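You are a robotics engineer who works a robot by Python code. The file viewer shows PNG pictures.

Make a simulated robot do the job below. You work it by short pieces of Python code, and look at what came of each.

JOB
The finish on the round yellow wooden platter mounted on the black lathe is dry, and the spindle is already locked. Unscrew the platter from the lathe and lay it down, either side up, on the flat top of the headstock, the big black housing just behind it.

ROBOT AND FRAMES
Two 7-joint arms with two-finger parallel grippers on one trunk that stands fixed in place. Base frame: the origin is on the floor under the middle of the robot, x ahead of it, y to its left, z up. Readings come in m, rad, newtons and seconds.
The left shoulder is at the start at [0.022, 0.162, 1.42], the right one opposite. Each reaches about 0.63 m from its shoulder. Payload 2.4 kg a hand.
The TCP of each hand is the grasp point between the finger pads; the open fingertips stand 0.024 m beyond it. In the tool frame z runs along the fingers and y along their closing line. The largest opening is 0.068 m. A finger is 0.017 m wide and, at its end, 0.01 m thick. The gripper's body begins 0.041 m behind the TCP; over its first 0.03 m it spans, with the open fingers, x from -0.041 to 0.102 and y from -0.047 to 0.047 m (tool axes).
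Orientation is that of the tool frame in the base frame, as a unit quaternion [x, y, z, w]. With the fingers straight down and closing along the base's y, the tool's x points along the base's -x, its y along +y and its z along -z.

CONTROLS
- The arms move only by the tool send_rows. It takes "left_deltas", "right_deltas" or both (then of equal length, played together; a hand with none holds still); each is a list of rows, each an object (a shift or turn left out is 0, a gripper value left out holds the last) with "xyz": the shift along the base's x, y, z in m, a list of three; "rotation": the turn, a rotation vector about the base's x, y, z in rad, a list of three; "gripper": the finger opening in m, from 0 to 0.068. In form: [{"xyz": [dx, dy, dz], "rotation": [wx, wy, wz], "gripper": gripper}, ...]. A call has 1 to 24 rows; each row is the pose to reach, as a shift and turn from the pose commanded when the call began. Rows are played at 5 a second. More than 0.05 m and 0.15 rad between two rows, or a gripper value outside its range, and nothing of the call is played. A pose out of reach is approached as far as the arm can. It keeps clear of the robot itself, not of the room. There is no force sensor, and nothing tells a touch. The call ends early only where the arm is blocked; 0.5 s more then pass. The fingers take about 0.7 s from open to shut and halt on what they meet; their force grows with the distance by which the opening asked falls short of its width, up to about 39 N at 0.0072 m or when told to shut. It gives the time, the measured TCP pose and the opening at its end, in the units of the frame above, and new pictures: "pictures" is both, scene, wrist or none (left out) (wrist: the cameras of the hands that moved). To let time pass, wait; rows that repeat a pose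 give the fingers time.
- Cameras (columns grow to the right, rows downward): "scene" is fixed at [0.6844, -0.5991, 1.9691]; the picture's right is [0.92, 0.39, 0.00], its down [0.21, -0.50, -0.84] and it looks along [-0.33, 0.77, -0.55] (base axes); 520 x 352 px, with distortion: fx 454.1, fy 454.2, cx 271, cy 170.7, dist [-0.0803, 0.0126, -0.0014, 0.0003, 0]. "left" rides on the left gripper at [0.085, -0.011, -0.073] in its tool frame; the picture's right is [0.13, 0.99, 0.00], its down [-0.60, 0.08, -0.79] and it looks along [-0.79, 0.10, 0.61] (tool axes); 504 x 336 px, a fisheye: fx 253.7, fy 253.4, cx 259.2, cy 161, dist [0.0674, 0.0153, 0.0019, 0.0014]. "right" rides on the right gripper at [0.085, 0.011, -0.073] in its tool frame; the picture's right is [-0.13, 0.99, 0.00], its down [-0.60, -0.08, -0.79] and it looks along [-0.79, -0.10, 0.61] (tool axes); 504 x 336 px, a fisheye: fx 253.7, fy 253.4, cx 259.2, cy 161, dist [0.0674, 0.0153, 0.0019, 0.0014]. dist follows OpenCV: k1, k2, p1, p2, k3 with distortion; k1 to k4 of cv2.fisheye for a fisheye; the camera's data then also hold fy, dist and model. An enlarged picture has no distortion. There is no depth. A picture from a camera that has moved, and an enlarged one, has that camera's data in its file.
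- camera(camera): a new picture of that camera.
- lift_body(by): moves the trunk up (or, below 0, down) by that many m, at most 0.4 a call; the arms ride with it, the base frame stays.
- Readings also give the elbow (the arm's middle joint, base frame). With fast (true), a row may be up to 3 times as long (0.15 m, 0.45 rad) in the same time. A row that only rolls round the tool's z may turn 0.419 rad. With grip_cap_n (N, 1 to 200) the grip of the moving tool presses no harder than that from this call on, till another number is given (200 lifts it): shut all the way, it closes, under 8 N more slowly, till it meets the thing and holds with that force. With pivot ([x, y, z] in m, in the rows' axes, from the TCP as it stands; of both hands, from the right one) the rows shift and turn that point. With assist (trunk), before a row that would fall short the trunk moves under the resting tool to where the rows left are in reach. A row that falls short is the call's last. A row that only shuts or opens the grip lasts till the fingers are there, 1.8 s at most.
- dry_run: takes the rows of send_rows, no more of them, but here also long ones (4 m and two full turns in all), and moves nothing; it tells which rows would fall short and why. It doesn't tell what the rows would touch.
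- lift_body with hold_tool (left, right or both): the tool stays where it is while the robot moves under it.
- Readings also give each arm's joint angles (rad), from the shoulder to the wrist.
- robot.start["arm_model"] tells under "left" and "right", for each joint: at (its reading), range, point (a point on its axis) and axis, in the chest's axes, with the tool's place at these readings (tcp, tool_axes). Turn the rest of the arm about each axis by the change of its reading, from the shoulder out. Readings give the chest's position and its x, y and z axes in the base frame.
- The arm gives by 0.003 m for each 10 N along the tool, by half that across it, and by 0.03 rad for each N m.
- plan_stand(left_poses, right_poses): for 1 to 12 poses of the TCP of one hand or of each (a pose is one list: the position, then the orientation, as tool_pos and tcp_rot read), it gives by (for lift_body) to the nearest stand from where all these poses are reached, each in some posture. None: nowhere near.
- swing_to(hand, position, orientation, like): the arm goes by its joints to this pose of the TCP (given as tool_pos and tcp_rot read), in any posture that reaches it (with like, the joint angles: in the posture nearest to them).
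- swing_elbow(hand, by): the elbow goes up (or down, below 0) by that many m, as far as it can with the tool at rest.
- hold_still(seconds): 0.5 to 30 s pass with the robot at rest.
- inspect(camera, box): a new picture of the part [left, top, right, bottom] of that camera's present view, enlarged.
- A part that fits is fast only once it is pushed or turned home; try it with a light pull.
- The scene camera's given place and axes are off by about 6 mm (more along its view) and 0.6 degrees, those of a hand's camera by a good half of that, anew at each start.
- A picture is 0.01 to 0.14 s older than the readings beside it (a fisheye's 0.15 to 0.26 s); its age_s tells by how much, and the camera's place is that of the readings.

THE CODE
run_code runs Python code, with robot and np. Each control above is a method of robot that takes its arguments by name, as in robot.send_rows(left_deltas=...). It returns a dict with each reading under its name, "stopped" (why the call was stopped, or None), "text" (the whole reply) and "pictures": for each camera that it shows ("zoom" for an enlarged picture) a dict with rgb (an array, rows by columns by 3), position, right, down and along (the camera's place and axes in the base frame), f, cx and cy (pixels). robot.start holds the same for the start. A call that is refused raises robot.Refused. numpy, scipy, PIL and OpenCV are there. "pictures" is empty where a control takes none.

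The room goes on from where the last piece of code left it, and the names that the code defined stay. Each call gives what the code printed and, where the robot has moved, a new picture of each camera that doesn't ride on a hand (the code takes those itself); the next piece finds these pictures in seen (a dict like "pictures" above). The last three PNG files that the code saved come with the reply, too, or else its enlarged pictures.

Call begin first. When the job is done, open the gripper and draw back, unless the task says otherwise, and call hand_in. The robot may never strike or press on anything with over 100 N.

Request:
begin()

```text
The code runs in /workdir/runs/start0.
time: 0.0
left_tool_pos: [0.1717, 0.2183, 1.5645]
left_tcp_rot: [0.0, 1.0, -0.001, 0.0]
left_finger_gap: 0.0681
left_joint angles: [0.255, 2.482, 0.506, 1.665, -0.461, 2.012, -2.634]
left_elbow: [-0.0041, 0.2986, 1.6188]
right_tool_pos: [0.2774, 0.0046, 1.5339]
right_tcp_rot: [0.0, 1.0, 0.0, 0.0]
right_finger_gap: 0.068
right_joint angles: [2.365, 0.152, -1.475, 1.182, -0.874, 2.009, -1.909]
right_elbow: [0.1891, -0.1719, 1.5921]
trunk travel left (down, up): [-0.633, 0.217]
chest position: [0.0065, 0.0017, 1.42]
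chest axes: [[0.9999, 0.0, -0.01], [0.0, 1.0, -0.0014], [0.01, 0.0014, 0.9999]]
at 0 s; pictures: scene
```

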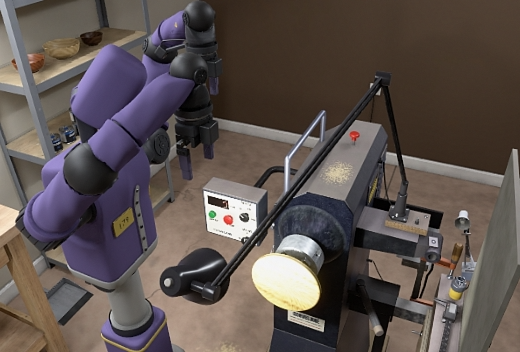

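```python
from PIL import Image
import json
print(robot.start.keys())
print(robot.start['arm_model'])
for k,v in robot.start['pictures'].items():
    print(k,{a:b for a,b in v.items() if a!='rgb'})
def save(p,name,s=1):
    im=Image.fromarray(p['rgb'])
    if s!=1: im=im.resize((int(im.width*s),int(im.height*s)),Image.LANCZOS)
    im.save(name)
r=robot.inspect(camera='scene',box=[150,100,410,340])
print(r['text'])
z1=r['pictures']['zoom']; save(z1,'z1.png')
r=robot.camera(camera='left'); l0=r['pictures']['left']; save(l0,'l.png',2)
r=robot.camera(camera='right'); r0=r['pictures']['right']; save(r0,'r.png',2)
print({a:b for a,b in r0.items() if a!='rgb'})
```

```text
dict_keys(['stopped', 'text', 'time', 'left_tool_pos', 'left_tcp_rot', 'left_finger_gap', 'left_joint angles', 'left_elbow', 'right_tool_pos', 'right_tcp_rot', 'right_finger_gap', 'right_joint angles', 'right_elbow', 'trunk travel left (down, up)', 'chest position', 'chest axes', 'pictures', 'arm_model'])
{'left': {'at': [0.25569, 2.48151, 0.50684, 1.66504, -0.46042, 2.01254, -2.63388], 'range': [[-1.15192, 2.96706], [-0.40143, 2.56563], [-2.56563, 2.56563], [0.03491, 2.51327], [-2.86234, 2.86234], [-2.00713, 2.00713], [-3.00197, 3.00197]], 'point': [[0.0161, 0.0991, 0.0004], [0.0161, 0.1602, 0.0005], [0.0016, 0.2042, 0.0554], [-0.012, 0.2966, 0.1968], [0.0401, 0.2805, 0.2488], [0.1579, 0.2144, 0.3143], [0.1586, 0.2145, 0.2594]], 'axis': [[0.0, -1.0, -0.0014], [0.9668, -0.0003, 0.2555], [0.2019, -0.612, -0.7646], [0.6063, 0.6912, -0.3932], [-0.7848, 0.4401, -0.4363], [0.486, 0.8739, 0.0074], [-0.0121, -0.0017, 0.9999]], 'slides': [False, False, False, False, False, False, False], 'tcp': [0.1599, 0.2147, 0.1484], 'tool_axes': [[-0.9999, -0.0002, -0.0121], [-0.0002, 1.0, 0.0017], [0.0121, 0.0017, -0.9999]]}, 'right':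 {'at': [2.36422, 0.15115, -1.4755, 1.18124, -0.87493, 2.00835, -1.91026], 'range': [[-1.15192, 2.96706], [-0.40143, 2.56563], [-2.56563, 2.56563], [0.03491, 2.51327], [-2.86234, 2.86234], [-2.00713, 2.00713], [-3.00197, 3.00197]], 'point': [[0.0161, -0.1031, 0.0002], [0.0161, -0.1642, 0.0001], [0.0657, -0.1751, 0.0507], [0.1825, -0.1747, 0.1736], [0.2198, -0.128, 0.2194], [0.2644, 0.0, 0.284], [0.2651, 0.0002, 0.229]], 'axis': [[0.0, -1.0, -0.0014], [0.7146, 0.001, -0.6995], [0.6915, -0.1516, 0.7063], [-0.7214, -0.0951, 0.6859], [0.2967, 0.8526, 0.4302], [-0.9427, 0.3335, -0.0108], [0.0126, 0.0032, -0.9999]], 'slides': [False, False, False, False, False, False, False], 'tcp': [0.2665, 0.0006, 0.118], 'tool_axes': [[-0.9999, 0.0005, -0.0126], [0.0005, 1.0, 0.0032], [0.0126, 0.0032, -0.9999]]}}
scene {'position': array([ 0.6844, -0.5991,  1.9691]), 'right': array([0.9203, 0.3913, 0.    ]), 'down': array([ 0.2139, -0.5032, -0.8373]), 'along': array([-0.3276,  0.7705, -0.5467]), 'f': 454.1, 'cx': 271.0, 'cy': 170.7, 'fy': 454.2, 'dist': array([-0.0803,  0.0126, -0.0014,  0.0003,  0.    ]), 'model': 'radial', 'age_s': 0.045}
right {'position': array([0.1909, 0.0162, 1.6079]), 'right': array([1.308e-01, 9.914e-01, 4.000e-04]), 'down': array([ 0.6045, -0.0801,  0.7925]), 'along': array([ 0.7857, -0.1034, -0.6098]), 'f': 253.7, 'cx': 259.2, 'cy': 161.0, 'fy': 253.4, 'dist': array([0.0674, 0.0153, 0.0019, 0.0014]), 'model': 'fisheye', 'age_s': 0.197}
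left {'position': array([0.0865, 0.2074, 1.6389]), 'right': array([-0.13  ,  0.9915, -0.0023]), 'down': array([0.6058, 0.0813, 0.7915]), 'along': array([ 0.7849,  0.1015, -0.6113]), 'f': 253.7, 'cx': 259.2, 'cy': 161.0, 'fy': 253.4, 'dist': array([0.0674, 0.0153, 0.0019, 0.0014]), 'model': 'fisheye', 'age_s': 0.183}
1.45 times; it has an f, cx and cy of its own
{'position': array([0.1909, 0.0162, 1.6079]), 'right': array([1.308e-01, 9.914e-01, 4.000e-04]), 'down': array([ 0.6045, -0.0801,  0.7925]), 'along': array([ 0.7857, -0.1034, -0.6098]), 'f': 253.7, 'cx': 259.2, 'cy': 161.0, 'fy': 253.4, 'dist': array([0.0674, 0.0153, 0.0019, 0.0014]), 'model': 'fisheye', 'age_s': 0.197}
at 0 s; pictures: z1.png, l.png, r.png
```

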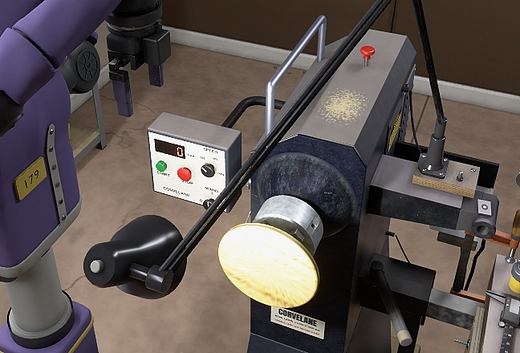

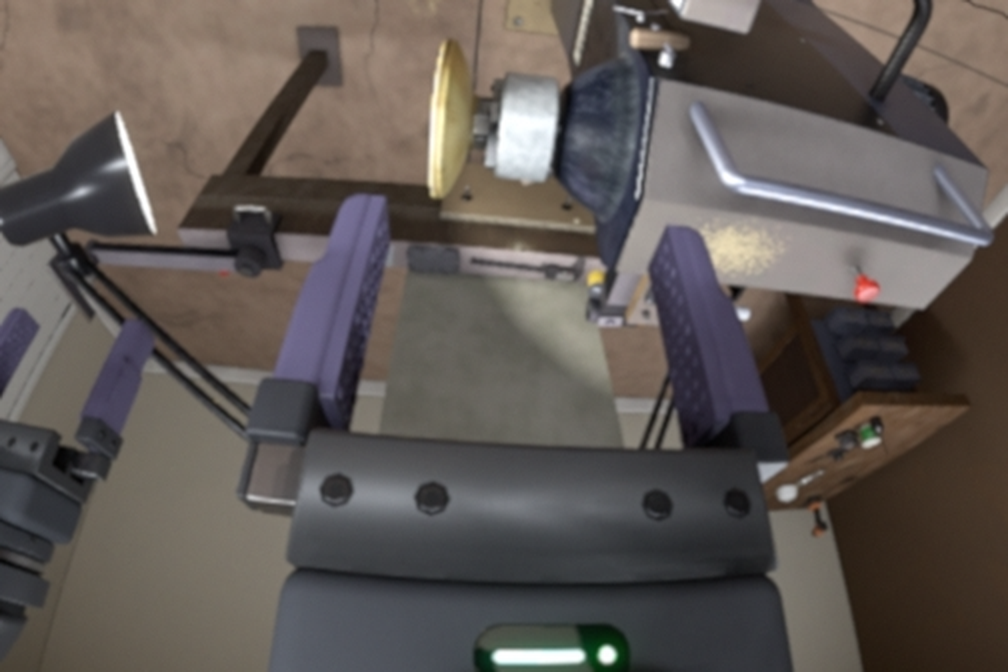

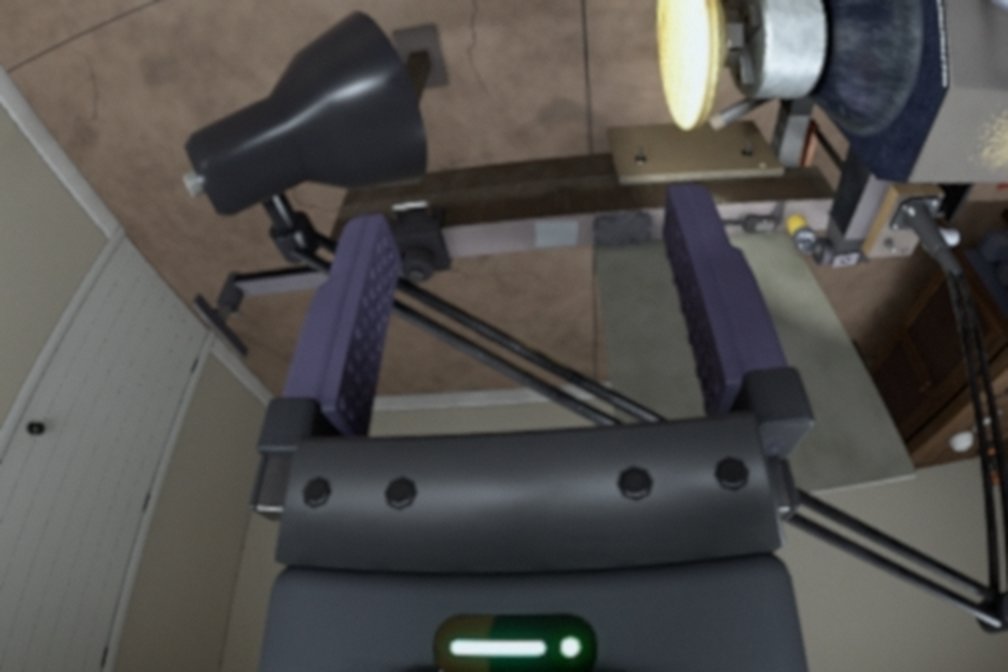

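```python
import cv2
from scipy.spatial.transform import Rotation as Rot
def ray(p,u,v):
    f=p['f']; fy=p.get('fy',f)
    K=np.array([[f,0,p['cx']],[0,fy,p['cy']],[0,0,1.]])
    pt=np.array([[[u,v]]],float)
    m=p.get('model')
    if m=='fisheye': x,y=cv2.fisheye.undistortPoints(pt,K,np.array(p['dist'],float))[0,0]
    elif m=='radial': x,y=cv2.undistortPoints(pt,K,np.array(p['dist'],float))[0,0]
    else: x,y=(u-p['cx'])/f,(v-p['cy'])/fy
    d=x*np.array(p['right'])+y*np.array(p['down'])+np.array(p['along'])
    return np.array(p['position']),d/np.linalg.norm(d)
def proj(p,P):
    P=np.atleast_2d(P)-np.array(p['position'])
    C=np.stack([P@np.array(p['right']),P@np.array(p['down']),P@np.array(p['along'])],1)
    f=p['f']; fy=p.get('fy',f); m=p.get('model')
    if m=='fisheye':
        r=np.hypot(C[:,0],C[:,1]); th=np.arctan2(r,C[:,2]); k=p['dist']
        td=th*(1+k[0]*th**2+k[1]*th**4+k[2]*th**6+k[3]*th**8)
        x=C[:,0]/r*td; y=C[:,1]/r*td
    else:
        x=C[:,0]/C[:,2]; y=C[:,1]/C[:,2]
        if m=='radial':
            k1,k2,p1,p2,k3=p['dist']; r2=x*x+y*y; s=1+k1*r2+k2*r2**2+k3*r2**3
            x,y=x*s+2*p1*x*y+p2*(r2+2*x*x), y*s+p1*(r2+2*y*y)+2*p2*x*y
    return np.stack([p['cx']+f*x,p['cy']+fy*y],1)
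def tri(obs):
    A=np.zeros((3,3));b=np.zeros(3);rs=[]
    for p,u,v in obs:
        o,d=ray(p,u,v); M=np.eye(3)-np.outer(d,d); A+=M;b+=M@o; rs.append((o,M))
    P=np.linalg.solve(A,b)
    return P,[round(float(np.linalg.norm(M@(P-o))),4) for o,M in rs]
def hit(p,u,v,ax,val):
    o,d=ray(p,u,v); return o+d*(val-o[ax])/d[ax]
np.set_printoptions(precision=4,suppress=True)
s0=robot.start['pictures']['scene']
z2=robot.inspect(camera='scene',box=[235,215,355,315])['pictures']['zoom']; save(z2,'z2.png',2)
z3=robot.inspect(camera='left',box=[195,0,335,115])['pictures']['zoom']; save(z3,'z3.png',2)
z4=robot.inspect(camera='scene',box=[270,90,420,230])['pictures']['zoom']; save(z4,'z4.png',2)
print({a:b for a,b in z3.items() if a!='rgb'}, z3['rgb'].shape,z2['rgb'].shape,z4['rgb'].shape)
```

```text
{'position': array([0.0865, 0.2074, 1.6389]), 'right': array([-0.13  ,  0.9915, -0.0023]), 'down': array([0.6058, 0.0813, 0.7915]), 'along': array([ 0.7849,  0.1015, -0.6113]), 'f': 797.6, 'cx': 230.0, 'cy': 616.1, 'age_s': 0.183} (504, 504, 3) (353, 520, 3) (353, 520, 3)
at 0 s; pictures: z2.png, z3.png, z4.png
```

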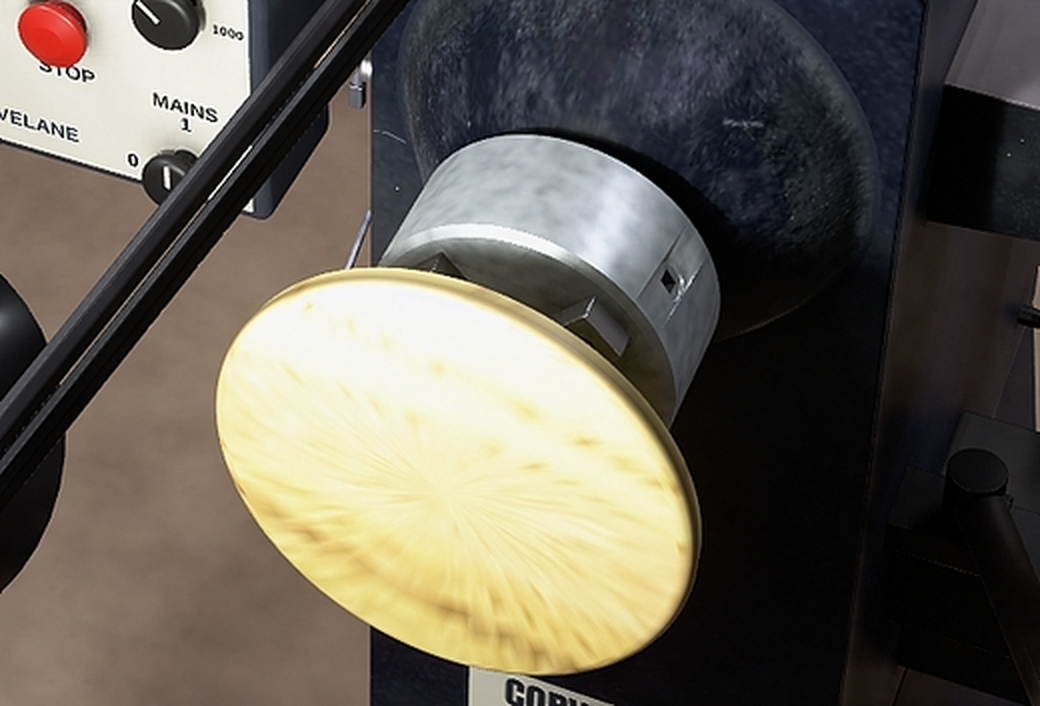

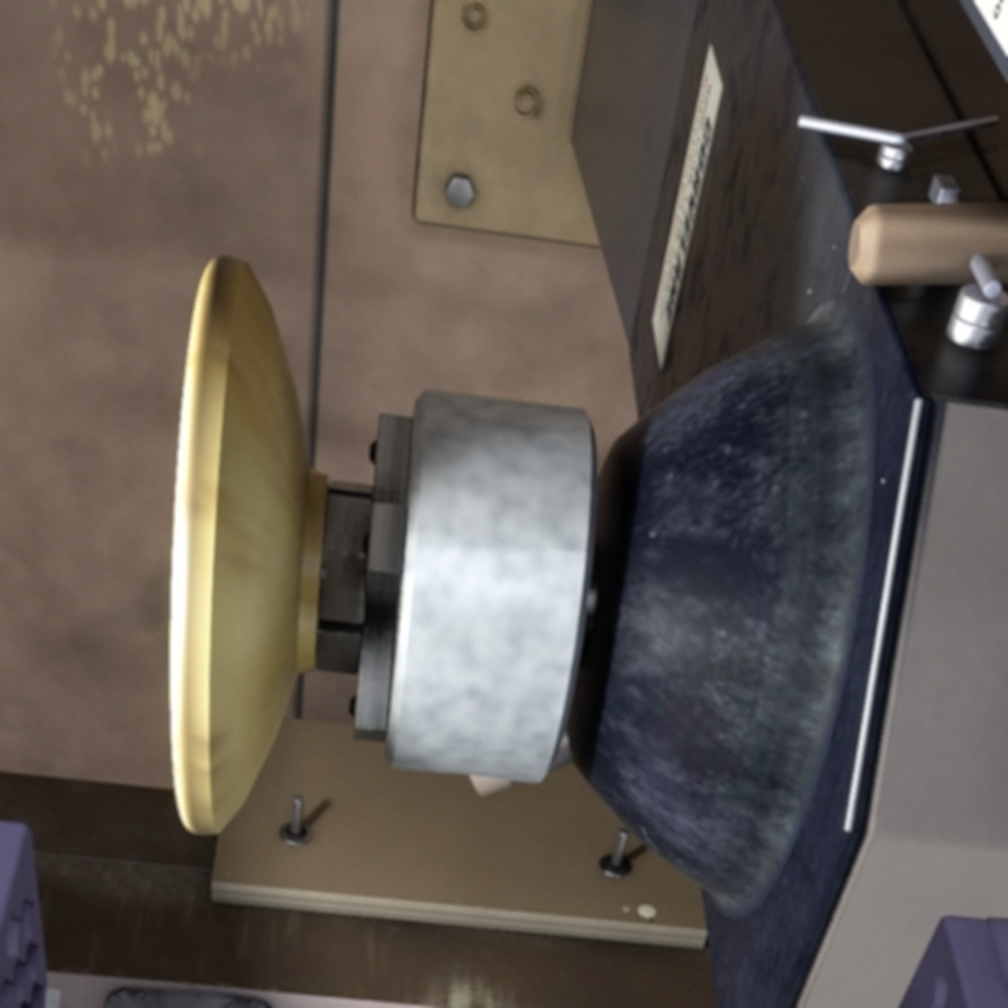

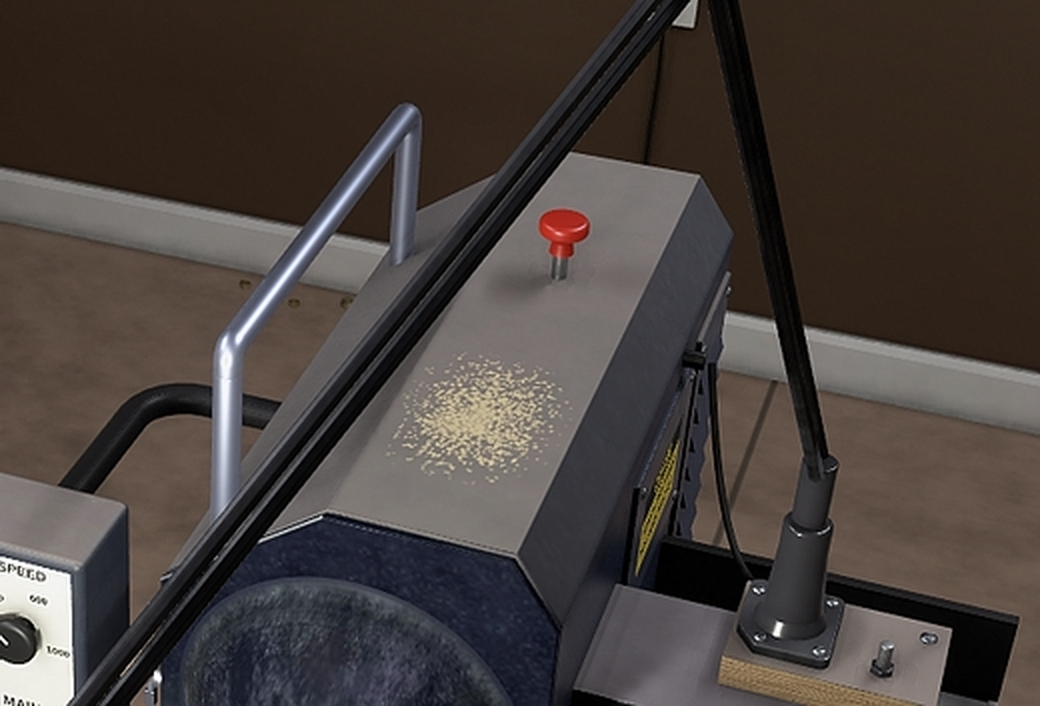

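```python
z5=robot.inspect(camera='right',box=[310,0,430,90])['pictures']['zoom']; save(z5,'z5.png',2)
z6=robot.inspect(camera='left',box=[300,20,504,180])['pictures']['zoom']; save(z6,'z6.png',2)
z7=robot.inspect(camera='scene',box=[140,200,280,320])['pictures']['zoom']; save(z7,'z7.png',2)
print('red knob',tri([(z4,564/2,220/2),(l0,868/2,290/2)]))
print('handle near corner',tri([(z4,228/2,350/2),(l0,733/2,181/2)]))
print('handle far corner',tri([(z4,408/2,113/2),(l0,983/2,238/2)]))
print('dust',tri([(z4,478/2,418/2),(l0,742/2,247/2)]))
print('lamp switch',tri([(s0,168,282),(r0,192/2,184/2)]))
print('platter centre',tri([(z2,445/2,490/2),(r0,682/2,30/2),(z3,185/2,550/2)]))
```

```text
red knob (array([0.4303, 0.6794, 1.2781]), [0.0, 0.0])
handle near corner (array([0.3031, 0.4166, 1.3003]), [0.0011, 0.0011])
handle far corner (array([0.3033, 0.7495, 1.2993]), [0.0011, 0.0011])
dust (array([0.4287, 0.507 , 1.2344]), [0.0033, 0.0033])
lamp switch (array([ 0.3149, -0.1797,  1.3987]), [0.0026, 0.0026])
platter centre (array([0.3972, 0.1532, 1.0964]), [0.0043, 0.0072, 0.0057])
at 0 s; pictures: z5.png, z6.png, z7.png
```

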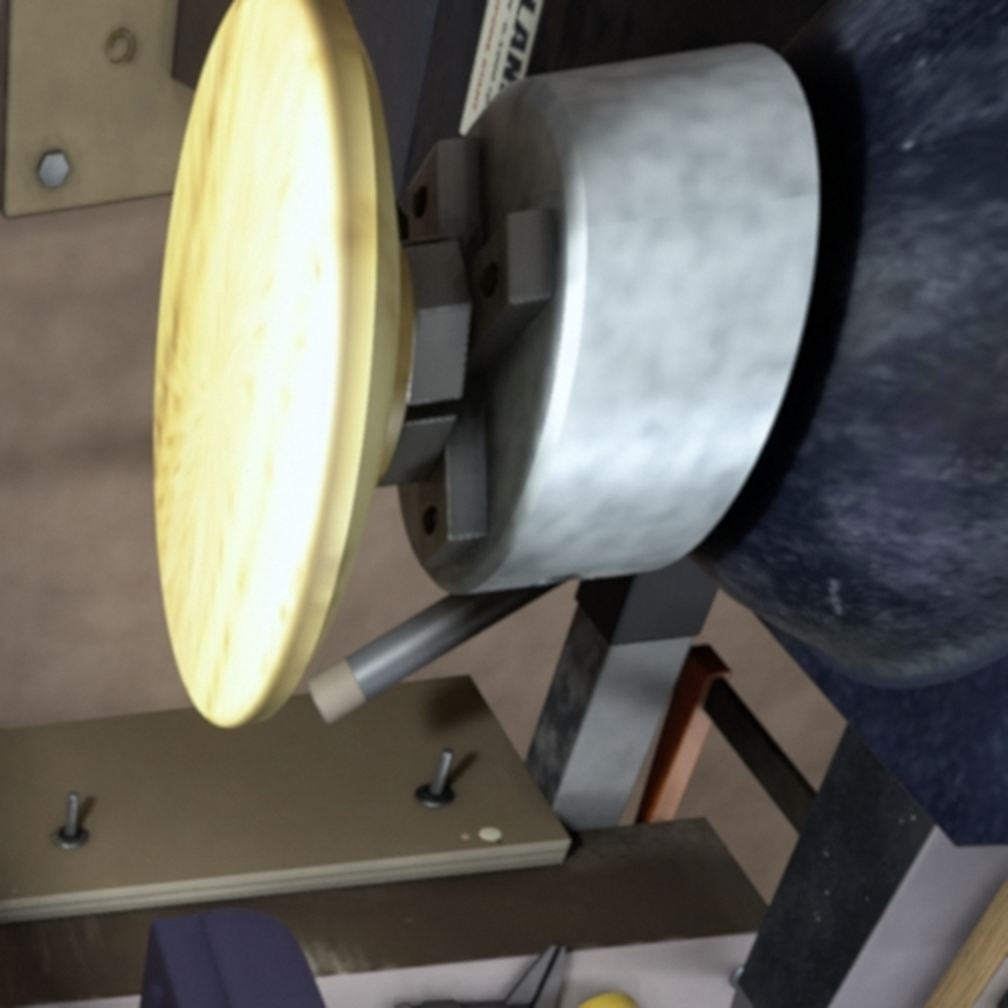

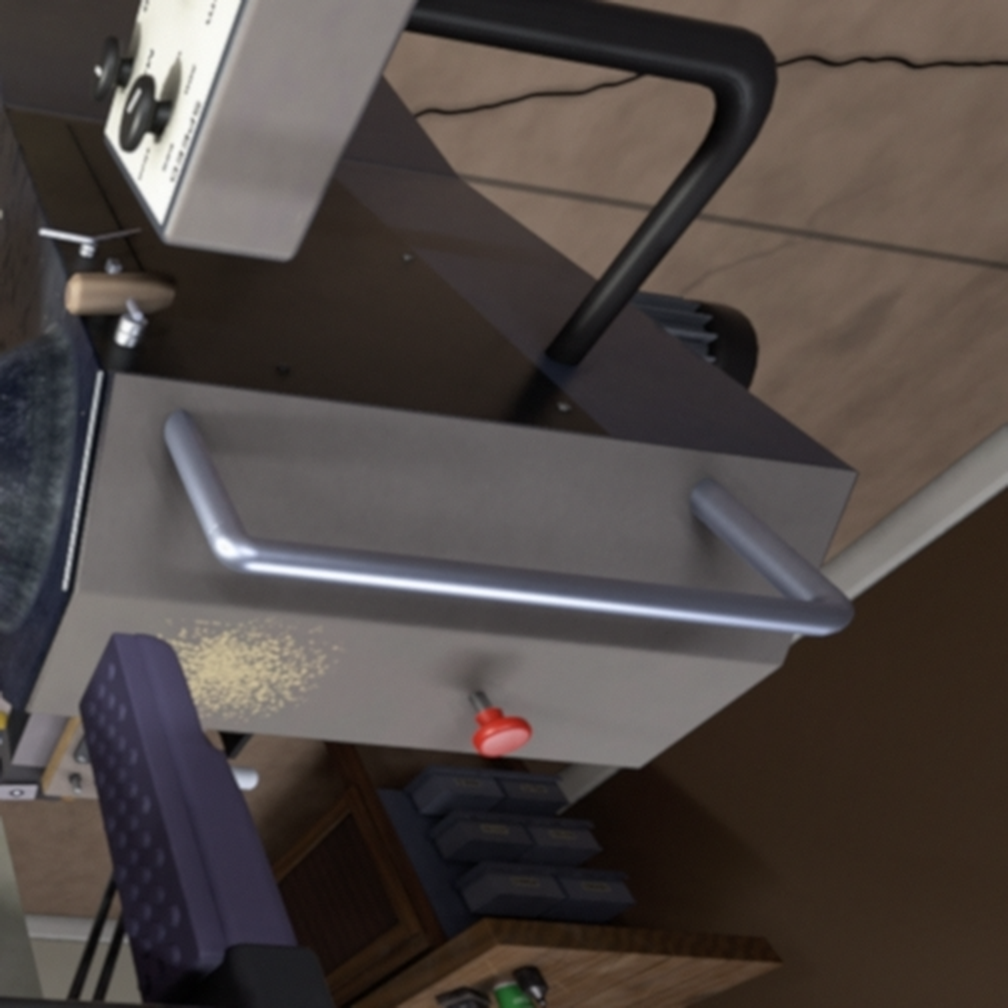

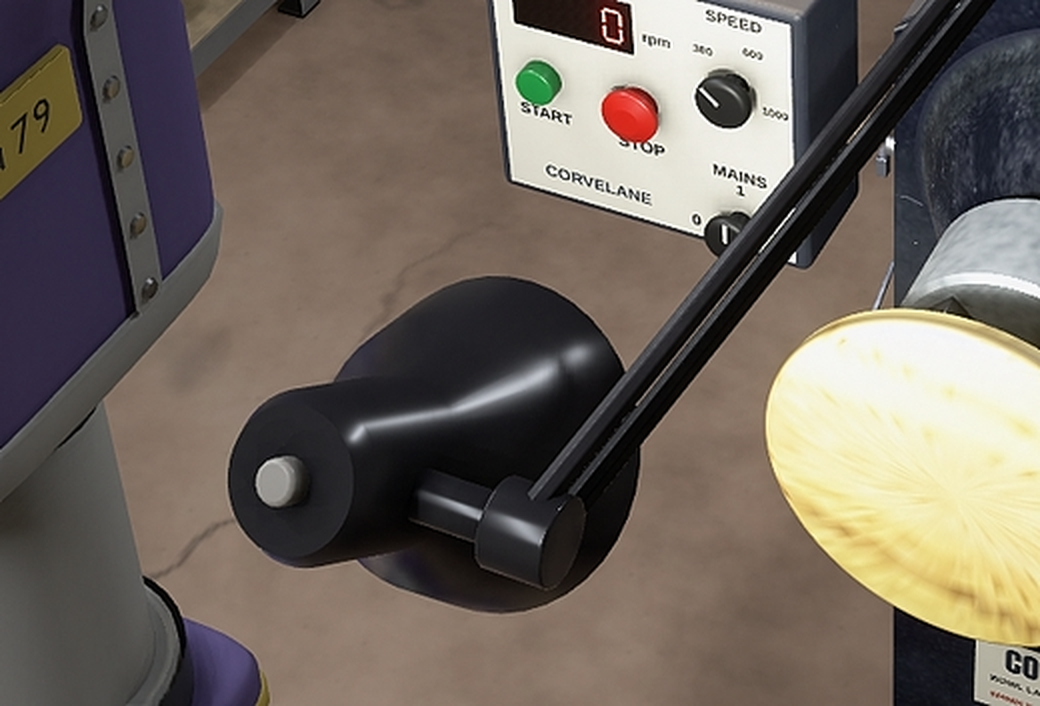

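```python
from scipy.optimize import least_squares
print('lamp head joint',tri([(z7,530/2,530/2),(r0,295/2,245/2),(l0,75/2,265/2)]))
print('lamp elbow',tri([(s0,383,77),(r0,1003/2,615/2)]))
print('lamp base top',tri([(z4,822/2,470/2),(r0,950/2,268/2)]))
# headstock top corners
print('near -x',tri([(z4,328/2,513/2),(z6,72/2,592/2)]))
print('near +x',tri([(z4,517/2,555/2),(z6,27/2,712/2)]))
print('far +x',tri([(z4,697/2,175/2),(z6,640/2,767/2)]))
print('far -x',tri([(z4,570/2,153/2),(z6,783/2,662/2)]))
print('knob base',tri([(z4,559/2,278/2),(z6,478/2,695/2)]))
print('ctrl box corner',tri([(z7,790/2,22/2),(z6,165/2,237/2)]))
# rim: face outline
pts={'z2':(z2,[(217,400),(240,335),(290,290),(370,277),(480,300),(580,365),(660,455),(692,550),(670,625),(610,665),(550,672),(450,657),(350,610),(270,535),(230,470)]),
     'z5':(z5,[(200,105),(170,220),(155,400),(160,560),(185,680),(225,722),(275,660),(315,530),(338,350),(342,200),(328,60)]),
     'z3':(z3,[(172,600),(176,470),(190,330),(174,760)])}
def res(x):
    c=x[:3]; n=np.array([x[3],1,x[4]]); n/=np.linalg.norm(n); R=x[5]
    a=np.cross(n,[0,0,1]); a/=np.linalg.norm(a); b=np.cross(n,a)
    t=np.linspace(0,2*np.pi,1440); C=c+R*(np.outer(np.cos(t),a)+np.outer(np.sin(t),b))
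    out=[]
    for k,(p,L) in pts.items():
        uv=proj(p,C); dist=np.linalg.norm(c-p['position'])
        for u,v in L: out.append(np.min(np.hypot(uv[:,0]-u/2,uv[:,1]-v/2))/p['f']*dist*1000)
    return np.array(out)
s=least_squares(res,[0.397,0.153,1.096,0,0,0.09],diff_step=1e-3,x_scale=0.01)
print(s.x, res(s.x))
```

```text
lamp head joint (array([ 0.3857, -0.1524,  1.3806]), [0.0014, 0.0025, 0.0038])
lamp elbow (array([0.5499, 0.3106, 1.6219]), [0.0015, 0.0015])
lamp base top (array([0.6241, 0.5054, 1.2442]), [0.0031, 0.0031])
near -x (array([0.3816, 0.3697, 1.2408]), [0.0011, 0.0011])
near +x (array([0.4873, 0.3722, 1.2416]), [0.0012, 0.0012])
far +x (array([0.4848, 0.8578, 1.2396]), [0.0029, 0.0029])
far -x (array([0.3882, 0.8864, 1.2226]), [0.0012, 0.0012])
knob base (array([0.4318, 0.6809, 1.2375]), [0.0023, 0.0023])
ctrl box corner (array([0.2208, 0.3804, 1.1454]), [0.0024, 0.0024])
[ 0.4007  0.1542  1.1003  0.0156 -0.0081  0.0937] [1.7657 2.7062 0.1917 0.2502 1.0242 0.7292 0.1663 1.3135 1.9685 0.9641
 0.7065 0.7831 0.172  0.8801 0.8843 0.2573 1.7455 0.7479 0.3146 1.6655
 3.1394 0.6152 1.2039 1.5249 2.1384 2.9568 2.2862 3.7322 3.6058 0.3797]
at 0 s; pictures: none, as the robot has not moved
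```

```python
a=robot.inspect(camera='scene',box=[275,295,345,345])['pictures']['zoom']; save(a,'a.png',2)
b=robot.inspect(camera='scene',box=[330,170,520,352])['pictures']['zoom']; save(b,'b.png',2)
c=robot.inspect(camera='right',box=[70,0,240,150])['pictures']['zoom']; save(c,'c.png',2)
```

```text
at 0 s; pictures: a.png, b.png, c.png
```

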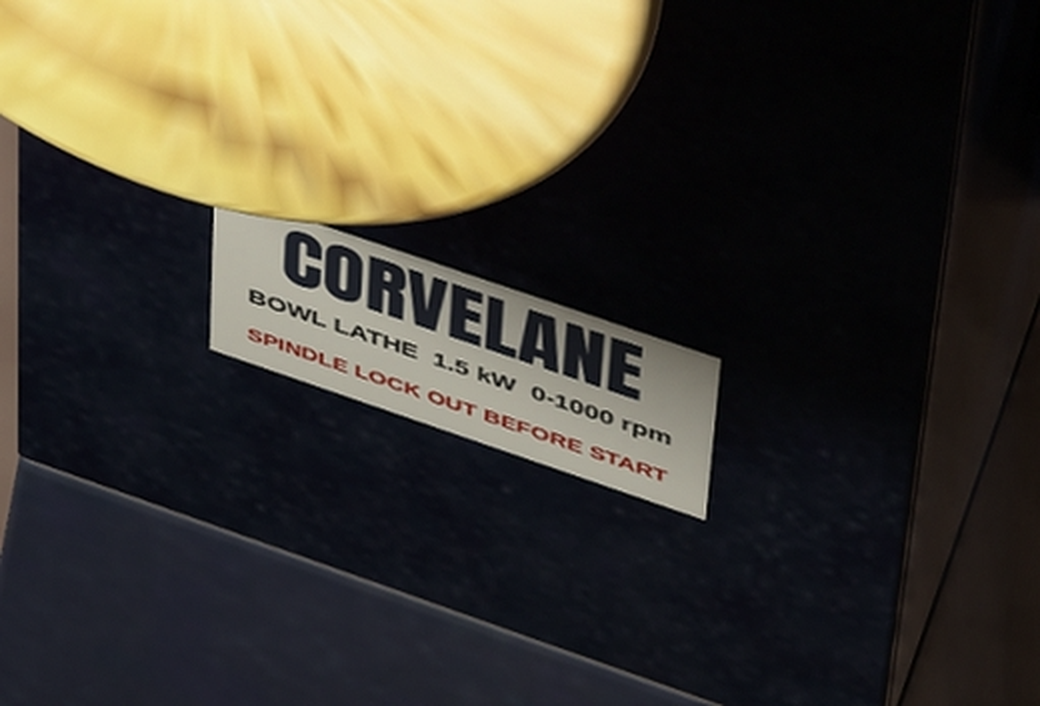

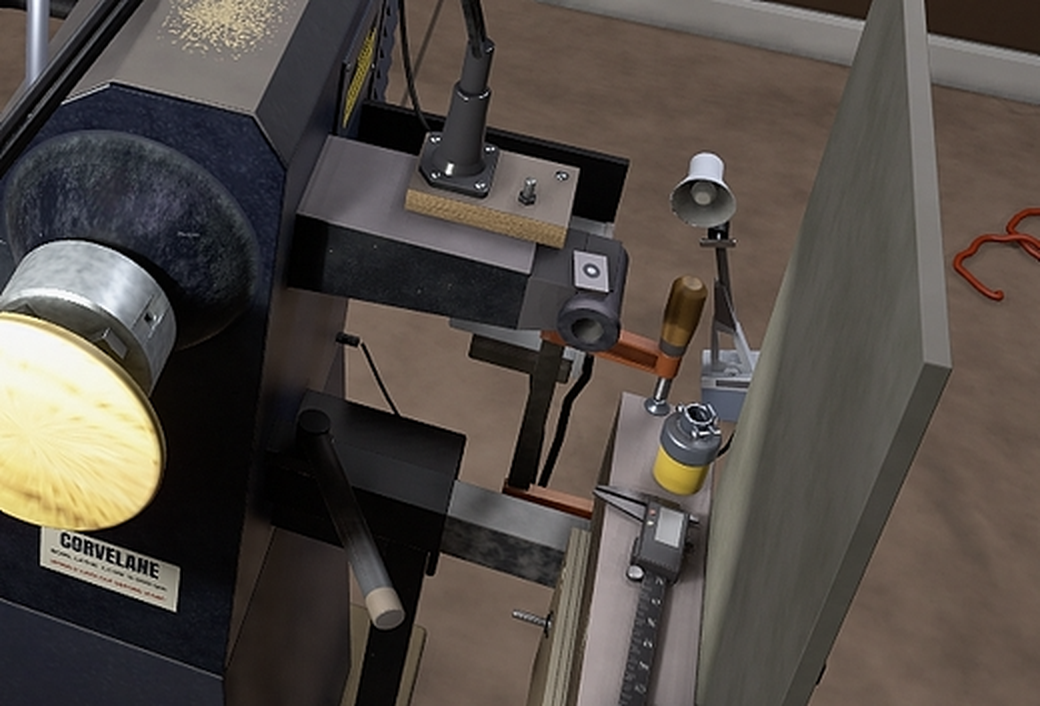

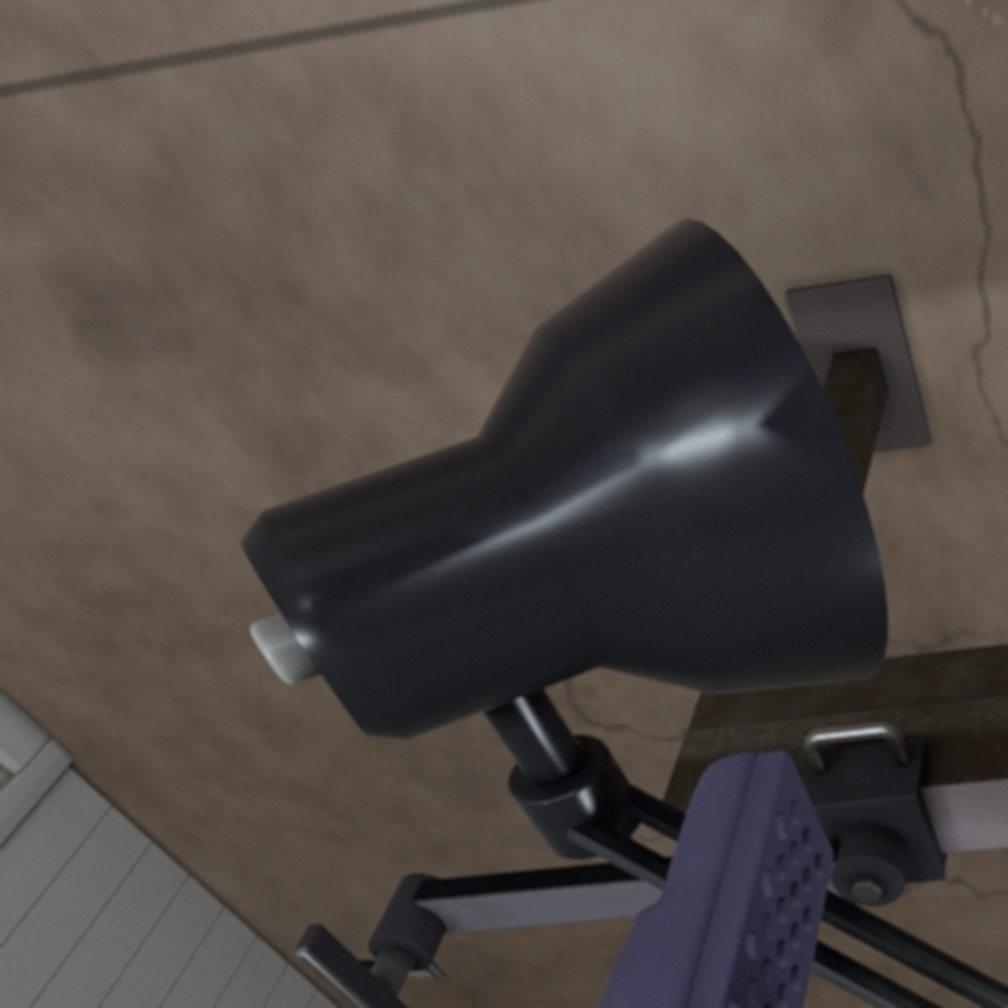

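```python
print('shade mouth',tri([(r0,392/2,92/2),(l0,135/2,173/2),(z7,495/2,445/2)]))
print('toolrest lever tip',tri([(b,387/2,610/2),(z5,330/2,695/2)]))
AM=robot.start['arm_model']
def chest(r): return np.array(r['chest position']),np.array(r['chest axes']).T
def fk(hand,q,r=None):
    m=AM[hand]; R=np.eye(3); t=np.zeros(3); P=[]
    for i in range(7):
        p=np.array(m['point'][i]); a=np.array(m['axis'][i]); a=a/np.linalg.norm(a)
        P.append(R@p+t)
        Ri=Rot.from_rotvec(a*(q[i]-m['at'][i])).as_matrix()
        t=R@(p-Ri@p)+t; R=R@Ri
    tcp=R@np.array(m['tcp'])+t; Rt=R@np.array(m['tool_axes']).T
    cp,cR=chest(r or robot.start)
    return cp+cR@tcp,cR@Rt,np.array([cp+cR@p for p in P])
print(fk('left',robot.start['left_joint angles']))
C=np.array([0.4007,0.160,1.1003])
R0=Rot.from_quat([0,1,0,0])
def rimpose(phi,rad,flip=False,y=None,c=None):
    c=C if c is None else c
    Rr=Rot.from_rotvec([0,-phi,0])
    p=c+Rr.apply([0,0,rad])
    if y is not None: p[1]=y
    Rt=Rr*R0*(Rot.from_rotvec([0,0,np.pi]) if flip else Rot.identity())
    return p,Rt
def ik(hand,p,Rt,q0,r=None,w=0.002):
    rg=np.array(AM[hand]['range'])
    def f(q):
        t,R,_=fk(hand,q,r)
        return np.r_[t-p,0.2*Rot.from_matrix(R@Rt.as_matrix().T).as_rotvec(),w*(q-q0)]
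    s=least_squares(f,np.clip(q0,rg[:,0]+1e-3,rg[:,1]-1e-3),bounds=(rg[:,0],rg[:,1]))
    return s.x,np.linalg.norm(f(s.x)[:6])
for flip in (False,True):
    for d in (-30,-20,-10,0,45,90,110,120,135):
        p,Rt=rimpose(np.radians(d),0.078,flip)
        try:
            r=robot.plan_stand(left_poses=[list(p)+list(Rt.as_quat())]); print(flip,d,r['text'][:150])
        except Exception as e: print(flip,d,e)
```

```text
shade mouth (array([ 0.325 , -0.0812,  1.3242]), [0.005, 0.0047, 0.0018])
toolrest lever tip (array([0.6469, 0.2908, 0.8663]), [0.0011, 0.0011])
(array([0.1681, 0.2167, 1.5663]), array([[-0.9999, -0.0011,  0.0016],
       [-0.0011,  1.    ,  0.0008],
       [-0.0016,  0.0008, -0.9999]]), array([[ 0.0226,  0.1008,  1.4201],
       [ 0.0226,  0.1619,  1.4201],
       [ 0.0087,  0.2059,  1.4751],
       [-0.0034,  0.2985,  1.6166],
       [ 0.0493,  0.2825,  1.668 ],
       [ 0.1679,  0.2166,  1.7322],
       [ 0.168 ,  0.2166,  1.6773]]))
False -30 by: None
False -20 by: None
False -10 by: -0.1
False 0 by: -0.1
False 45 by: 0.0
False 90 by: 0.0
False 110 by: -0.1
False 120 by: -0.2
False 135 by: -0.2
True -30 by: None
True -20 by: None
True -10 by: -0.1
True 0 by: -0.1
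True 45 by: 0.0
True 90 by: 0.0
True 110 by: -0.1
True 120 by: -0.2
True 135 by: -0.2
at 0 s; pictures: scene
```

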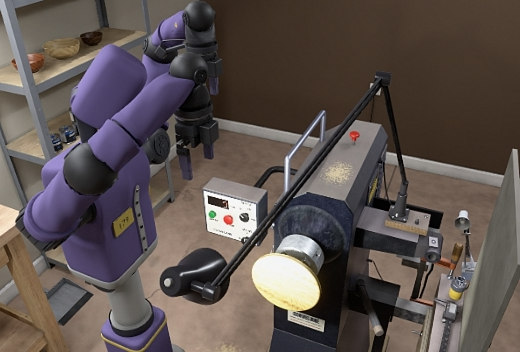

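```python
rng=np.random.default_rng(0)
rg=np.array(AM['left']['range'])
def stand(dz):
    r=dict(robot.start); r['chest position']=list(np.array(robot.start['chest position'])+[0,0,dz]); return r
def margin(q): return np.min(np.minimum(q-rg[:,0],rg[:,1]-q))
import time
t0=time.time()
for flip in (False,True):
    for d in (0,90):
        p,Rt=rimpose(np.radians(d),0.078,flip)
        sols=[]
        for k in range(10):
            q0=rng.uniform(rg[:,0],rg[:,1])
            q,e=ik('left',p,Rt,q0,stand(0),w=0.0003)
            if e<0.002: sols.append(q)
        print('flip',flip,'phi',d)
        for q in sols: print('  ',np.round(q,2),'elbow',np.round(fk('left',q)[2][3],2),'m',round(margin(q),2))
print(time.time()-t0)
```

```text
flip False phi 0
   [ 0.89  0.47 -0.72  1.4  -2.28  1.87 -2.59] elbow [0.21 0.26 1.3 ] m 0.14
   [ 1.22  0.65 -1.31  1.4  -1.86  1.56 -2.42] elbow [0.22 0.29 1.35] m 0.45
   [ 1.59  0.64 -1.91  1.4  -1.5   1.24 -2.39] elbow [0.23 0.28 1.41] m 0.61
flip False phi 90
   [ 0.21  0.77 -1.3   1.68 -1.37 -1.18  2.18] elbow [0.07 0.31 1.24] m 0.82
   [ 0.44  0.79 -1.62  1.68 -1.24 -1.35  2.23] elbow [0.1  0.31 1.25] m 0.66
   [-0.38  0.19 -0.19  1.68 -2.4  -0.38  2.53] elbow [-0.04  0.2   1.19] m 0.47
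   [ 0.42  0.79 -1.6   1.68 -1.25 -1.34  2.22] elbow [0.1  0.31 1.25] m 0.67
   [ 2.97  2.56  2.44  1.68  1.46  0.8  -0.98] elbow [0.   0.28 1.21] m 0.0
   [-0.31 -0.4   0.42  1.68  1.95 -0.56 -2.26] elbow [-0.02  0.08  1.2 ] m 0.0
   [-0.37  0.21 -0.21  1.68  0.8   0.39 -0.64] elbow [-0.04  0.21  1.19] m 0.61
   [ 0.99  0.57 -2.45  1.68 -0.8  -1.78  2.49] elbow [0.19 0.28 1.29] m 0.12
   [ 0.09  0.74 -1.13  1.68  1.7   1.08 -0.98] elbow [0.05 0.31 1.23] m 0.84
flip True phi 0
   [ 0.82 -0.4   0.56  1.4  -0.72 -1.94  2.68] elbow [0.2  0.08 1.28] m 0.0
   [ 1.77  0.56 -2.23  1.4  -1.28  1.06  0.72] elbow [0.24 0.27 1.44] m 0.34
   [ 0.78  0.31 -0.42  1.4  -2.58  2.01  0.38] elbow [0.2  0.22 1.27] m 0.0
flip True phi 90
   [-0.39  0.03 -0.04  1.68  0.16  0.3   3.  ] elbow [-0.05  0.17  1.19] m 0.0
   [ 2.97  2.56  2.44  1.68 -1.68 -0.79 -0.98] elbow [0.   0.28 1.21] m 0.0
   [ 0.29  0.79 -1.4   1.68  1.82  1.24  2.19] elbow [0.08 0.31 1.24] m 0.77
   [ 0.44  0.79 -1.61  1.68 -1.24 -1.34 -0.92] elbow [0.1  0.31 1.25] m 0.66
   [-0.39 -0.05  0.04  1.68 -0.17  0.3  -3.  ] elbow [-0.05  0.15  1.19] m 0.0
   [2.97 2.56 2.44 1.68 1.46 0.79 2.16] elbow [0.   0.28 1.21] m 0.0
5.867008209228516
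at 0 s; pictures: none, as the robot has not moved
```

```python
state=dict(robot.start)
cmd={'left':(np.array(state['left_tool_pos']),Rot.from_quat(state['left_tcp_rot'])),'right':(np.array(state['right_tool_pos']),Rot.from_quat(state['right_tcp_rot']))}
def rows_for(hand,poses,grip=None):
    p0,Rc=cmd[hand]; out=[]
    for ps in poses:
        row={'xyz':[float(v) for v in ps[0]-p0],'rotation':[float(v) for v in (ps[1]*Rc.inv()).as_rotvec()]}
        if len(ps)>2 and ps[2] is not None: row['gripper']=float(ps[2])
        elif grip is not None: row['gripper']=float(grip)
        out.append(row)
    return out
for flip in (False,True):
    poses=[(np.array([0.30,0.18,1.40]),R0)]+([] if not flip else [(np.array([0.33,0.17,1.35]),R0*Rot.from_rotvec([0,0,1.57]))])+[rimpose(0,0.15,flip)]+[rimpose(np.radians(d),0.078,flip) for d in range(0,121,10)]
    r=robot.dry_run(left_deltas=rows_for('left',poses)); print(flip,r['text']); print(r.keys())
for flip in (False,True):
  for q0 in ([1.22,0.65,-1.31,1.4,-1.86,1.56,-2.42+np.pi*flip],[1.77,0.56,-2.23,1.4,-1.28,1.06,-2.42+np.pi*flip]):
    q=np.array(q0)
    print('flip',flip)
    for d in range(0,121,5):
        p,Rt=rimpose(np.radians(d),0.078,flip)
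        q,e=ik('left',p,Rt,q)
        if d%15==0: print(d,np.round(q,2),round(e,4),np.round(fk('left',q)[2][3],2))
```

```text
False left hand would fall short: row 3, 4, 7, 8, 9, 10, 11, 12, 13, 14, 15 (row 3: joint 1, 2 at its end (1 is at the shoulder); short by 0.072 m and 0.0 rad; the last pose is in reach with the trunk moved by -0.05 m; with assist the robot looks for a place from which the rows are in reach)
dict_keys(['stopped', 'text', 'left hand would fall short', 'pictures'])
True left hand would fall short: row 2, 3, 4, 5, 8, 9, 10, 11, 12, 13, 14, 15, 16 (row 2: joint 1, 7 at its end (1 is at the shoulder); short by 0.027 m and 0.716 rad; the last pose is in reach with the trunk moved by -0.05 m; with assist the robot looks for a place from which the rows are in reach)
dict_keys(['stopped', 'text', 'left hand would fall short', 'pictures'])
flip False
0 [ 1.22  0.65 -1.31  1.4  -1.86  1.56 -2.42] 0.0 [0.22 0.29 1.35]
15 [ 1.12  0.84 -1.32  1.81 -2.09  1.4  -2.19] 0.0 [0.19 0.32 1.35]
30 [ 0.99  0.97 -1.35  2.08 -2.47  1.28 -1.96] 0.0 [0.16 0.34 1.34]
45 [ 1.2   1.02 -1.8   2.21 -2.86  1.16 -1.56] 0.0101 [0.16 0.35 1.36]
60 [ 1.68  0.43 -2.57  2.18 -2.86  1.45 -0.74] 0.0543 [0.25 0.25 1.42]
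75 [ 1.48  0.21 -2.57  2.04 -2.86  1.82 -0.54] 0.0833 [0.26 0.2  1.37]
90 [ 1.29  0.09 -2.57  1.8  -2.86  2.01 -0.42] 0.1084 [0.25 0.17 1.33]
105 [ 1.12  0.01 -2.57  1.41 -2.86  2.01 -0.33] 0.1341 [0.23 0.15 1.29]
120 [ 0.89 -0.08 -2.57  0.91 -2.86  2.01 -0.18] 0.1558 [0.19 0.13 1.25]
flip False
0 [ 1.77  0.55 -2.23  1.4  -1.28  1.06 -2.43] 0.0 [0.24 0.27 1.45]
15 [ 1.87  0.69 -2.33  1.81 -1.76  0.85 -1.96] 0.0 [0.22 0.3  1.46]
30 [ 1.77  0.83 -2.31  2.08 -2.4   0.92 -1.51] 0.0 [0.2  0.33 1.44]
45 [ 1.3   1.   -1.92  2.21 -2.86  1.15 -1.5 ] 0.0101 [0.16 0.35 1.37]
60 [ 1.68  0.43 -2.57  2.18 -2.86  1.45 -0.74] 0.0543 [0.25 0.25 1.42]
75 [ 1.48  0.21 -2.57  2.04 -2.86  1.82 -0.54] 0.0833 [0.26 0.2  1.37]
90 [ 1.29  0.09 -2.57  1.8  -2.86  2.01 -0.42] 0.1084 [0.25 0.17 1.33]
105 [ 1.12  0.01 -2.57  1.41 -2.86  2.01 -0.33] 0.1341 [0.23 0.15 1.29]
120 [ 0.89 -0.08 -2.57  0.91 -2.86  2.01 -0.18] 0.1558 [0.19 0.13 1.25]
flip True
0 [ 1.22  0.65 -1.31  1.4  -1.86  1.56  0.72] 0.0 [0.22 0.29 1.35]
15 [ 1.12  0.84 -1.32  1.81 -2.09  1.4   0.95] 0.0 [0.19 0.32 1.35]
30 [ 0.99  0.97 -1.35  2.08 -2.47  1.28  1.18] 0.0 [0.16 0.34 1.34]
45 [ 1.2   1.02 -1.8   2.21 -2.86  1.16  1.58] 0.0102 [0.16 0.35 1.36]
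60 [ 1.68  0.43 -2.57  2.18 -2.86  1.45  2.4 ] 0.0543 [0.25 0.25 1.42]
75 [ 1.48  0.21 -2.57  2.04 -2.86  1.82  2.6 ] 0.0833 [0.26 0.2  1.37]
90 [ 1.29  0.09 -2.57  1.8  -2.86  2.01  2.72] 0.1085 [0.25 0.17 1.33]
105 [ 1.12  0.01 -2.57  1.41 -2.86  2.01  2.81] 0.1341 [0.23 0.15 1.29]
120 [ 0.89 -0.08 -2.57  0.91 -2.86  2.01  2.96] 0.1558 [0.19 0.13 1.25]
flip True
0 [ 1.77  0.55 -2.23  1.4  -1.28  1.06  0.72] 0.0 [0.24 0.27 1.45]
15 [ 1.87  0.69 -2.33  1.81 -1.76  0.85  1.18] 0.0 [0.22 0.3  1.46]
30 [ 1.77  0.83 -2.31  2.08 -2.4   0.92  1.64] 0.0 [0.2  0.33 1.44]
45 [ 1.3   1.   -1.92  2.21 -2.86  1.15  1.65] 0.0102 [0.16 0.35 1.37]
60 [ 1.68  0.43 -2.57  2.18 -2.86  1.45  2.4 ] 0.0543 [0.25 0.25 1.42]
75 [ 1.48  0.21 -2.57  2.04 -2.86  1.82  2.6 ] 0.0833 [0.26 0.2  1.37]
90 [ 1.29  0.09 -2.57  1.8  -2.86  2.01  2.72] 0.1085 [0.25 0.17 1.33]
105 [ 1.12  0.01 -2.57  1.41 -2.86  2.01  2.81] 0.1341 [0.23 0.15 1.29]
120 [ 0.89 -0.08 -2.57  0.91 -2.86  2.01  2.96] 0.1558 [0.19 0.13 1.25]
at 0 s; pictures: scene
```

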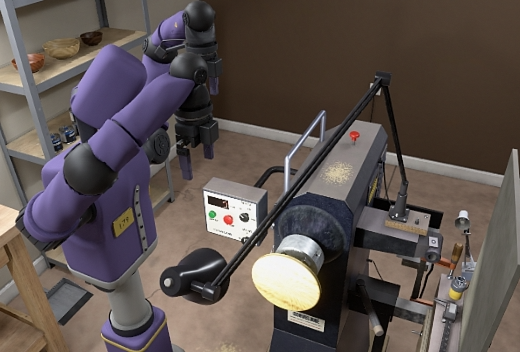

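```python
def placepose(yaw,tilt=0.0,cx=0.434,cy=0.48,z=1.275,rad=0.078,faceup=True):
    # yaw: finger direction from +y toward +x ; tilt: fingers pointing down by tilt
    h=np.array([np.sin(yaw),np.cos(yaw),0]); up=np.array([0,0,1.])
    zt=h*np.cos(tilt)-up*np.sin(tilt); yt=-(up*np.cos(tilt)+h*np.sin(tilt))
    if not faceup: yt=-yt
    xt=np.cross(yt,zt)
    return np.array([cx,cy,z])-rad*h,Rot.from_matrix(np.stack([xt,yt,zt],1))
def interp(a,b,n):
    d=(b[1]*a[1].inv()).as_rotvec()
    return [(a[0]+(b[0]-a[0])*k/n,Rot.from_rotvec(d*k/n)*a[1]) for k in range(1,n+1)]
for dz in (0,-0.06):
    q=np.array([1.22,0.65,-1.31,1.4,1.28,-1.56,0.72]); print('dz',dz); Q={}
    for d in range(-10,126,5):
        p,Rt=rimpose(np.radians(d),0.078)
        q,e=ik('left',p,Rt,q,stand(dz)); Q[d]=q
        if d%15==0 or d==-10: print(d,np.round(q,2),round(e,4),np.round(fk('left',q,stand(dz))[2][3],2),np.round(fk('left',q,stand(dz))[2][5],2))
    for yaw in (0,30,50):
        q=Q[45]; a=rimpose(np.radians(45),0.078,y=0.11); m=(np.array([0.33,0.2,1.32]),None); pp=placepose(np.radians(yaw),0.2)
        path=interp(a,(m[0],pp[1]),12)+interp((m[0],pp[1]),pp,5); em=0
        for ps in path: q,e=ik('left',*ps,q,stand(dz)); em=max(em,e)
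        print('place',yaw,np.round(q,2),round(e,4),round(em,4),np.round(fk('left',q,stand(dz))[2][3],2))
```

```text
dz 0
-10 [ 1.27  0.47 -1.31  1.01  1.36 -1.68  0.52] 0.0 [0.24 0.25 1.36] [0.44 0.16 1.34]
0 [ 1.21  0.65 -1.3   1.4   1.28 -1.57  0.71] 0.0 [0.22 0.29 1.35] [0.4  0.16 1.34]
15 [ 1.11  0.84 -1.3   1.81  1.04 -1.41  0.95] 0.0 [0.19 0.32 1.35] [0.34 0.16 1.34]
30 [ 0.98  0.96 -1.33  2.08  0.67 -1.28  1.18] 0.0 [0.16 0.34 1.34] [0.28 0.16 1.31]
45 [ 0.79  1.03 -1.38  2.22  0.17 -1.2   1.41] 0.0 [0.13 0.35 1.32] [0.23 0.16 1.27]
60 [ 0.6   1.02 -1.44  2.18 -0.38 -1.17  1.65] 0.0 [0.11 0.35 1.3 ] [0.19 0.16 1.22]
75 [ 0.45  0.94 -1.49  2.   -0.88 -1.19  1.93] 0.0 [0.09 0.34 1.27] [0.17 0.16 1.16]
90 [ 0.39  0.79 -1.54  1.68 -1.27 -1.31  2.21] 0.0 [0.09 0.31 1.25] [0.16 0.16 1.1 ]
105 [ 0.37  0.57 -1.58  1.21 -1.51 -1.5   2.51] 0.0 [0.1  0.27 1.22] [0.17 0.16 1.04]
120 [ 0.37  0.12 -1.58  0.26 -1.58 -1.71  3.  ] 0.0072 [0.11 0.16 1.19] [0.19 0.16 0.99]
place 0 [ 0.85  0.19  0.02  0.95 -1.23 -1.49  2.89] 0.0 0.0 [0.22 0.21 1.28]
place 30 [ 0.3   0.59 -0.06  1.78 -0.59 -1.35  2.64] 0.0 0.0 [0.1  0.29 1.24]
place 50 [-0.14  1.12  0.01  1.95 -0.22 -1.06  2.99] 0.0 0.0 [0.03 0.38 1.31]
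dz -0.06
-10 [ 1.39  0.5  -1.27  1.09  1.42 -1.82  0.57] 0.0 [0.24 0.25 1.33] [0.44 0.16 1.34]
0 [ 1.33  0.66 -1.25  1.46  1.36 -1.71  0.74] 0.0 [0.22 0.29 1.32] [0.4  0.16 1.34]
15 [ 1.24  0.85 -1.24  1.87  1.17 -1.56  0.95] 0.0 [0.19 0.33 1.31] [0.34 0.16 1.34]
30 [ 1.13  1.   -1.26  2.17  0.86 -1.42  1.15] 0.0 [0.16 0.35 1.3 ] [0.28 0.16 1.31]
45 [ 0.96  1.09 -1.33  2.36  0.39 -1.33  1.35] 0.0 [0.14 0.36 1.29] [0.23 0.16 1.27]
60 [ 0.76  1.11 -1.43  2.4  -0.17 -1.28  1.56] 0.0 [0.11 0.36 1.27] [0.19 0.16 1.22]
75 [ 0.58  1.06 -1.51  2.27 -0.72 -1.28  1.78] 0.0 [0.1  0.36 1.24] [0.17 0.16 1.16]
90 [ 0.49  0.94 -1.57  2.   -1.15 -1.35  2.03] 0.0 [0.1  0.34 1.22] [0.16 0.16 1.1 ]
105 [ 0.45  0.77 -1.61  1.64 -1.44 -1.49  2.28] 0.0 [0.1  0.31 1.19] [0.17 0.16 1.04]
120 [ 0.44  0.54 -1.61  1.13 -1.6  -1.68  2.54] 0.0 [0.11 0.26 1.16] [0.19 0.16 0.98]
place 0 [ 0.93  0.18  0.07  1.08 -1.26 -1.52  2.68] 0.0 0.0 [0.23 0.21 1.24]
place 30 [ 0.43  0.45  0.1   1.87 -0.6  -1.38  2.31] 0.0 0.0 [0.13 0.27 1.18]
place 50 [ 0.12  0.66  0.36  2.05 -0.06 -1.13  2.18] 0.0 0.0122 [0.07 0.32 1.18]
at 0 s; pictures: none, as the robot has not moved
```

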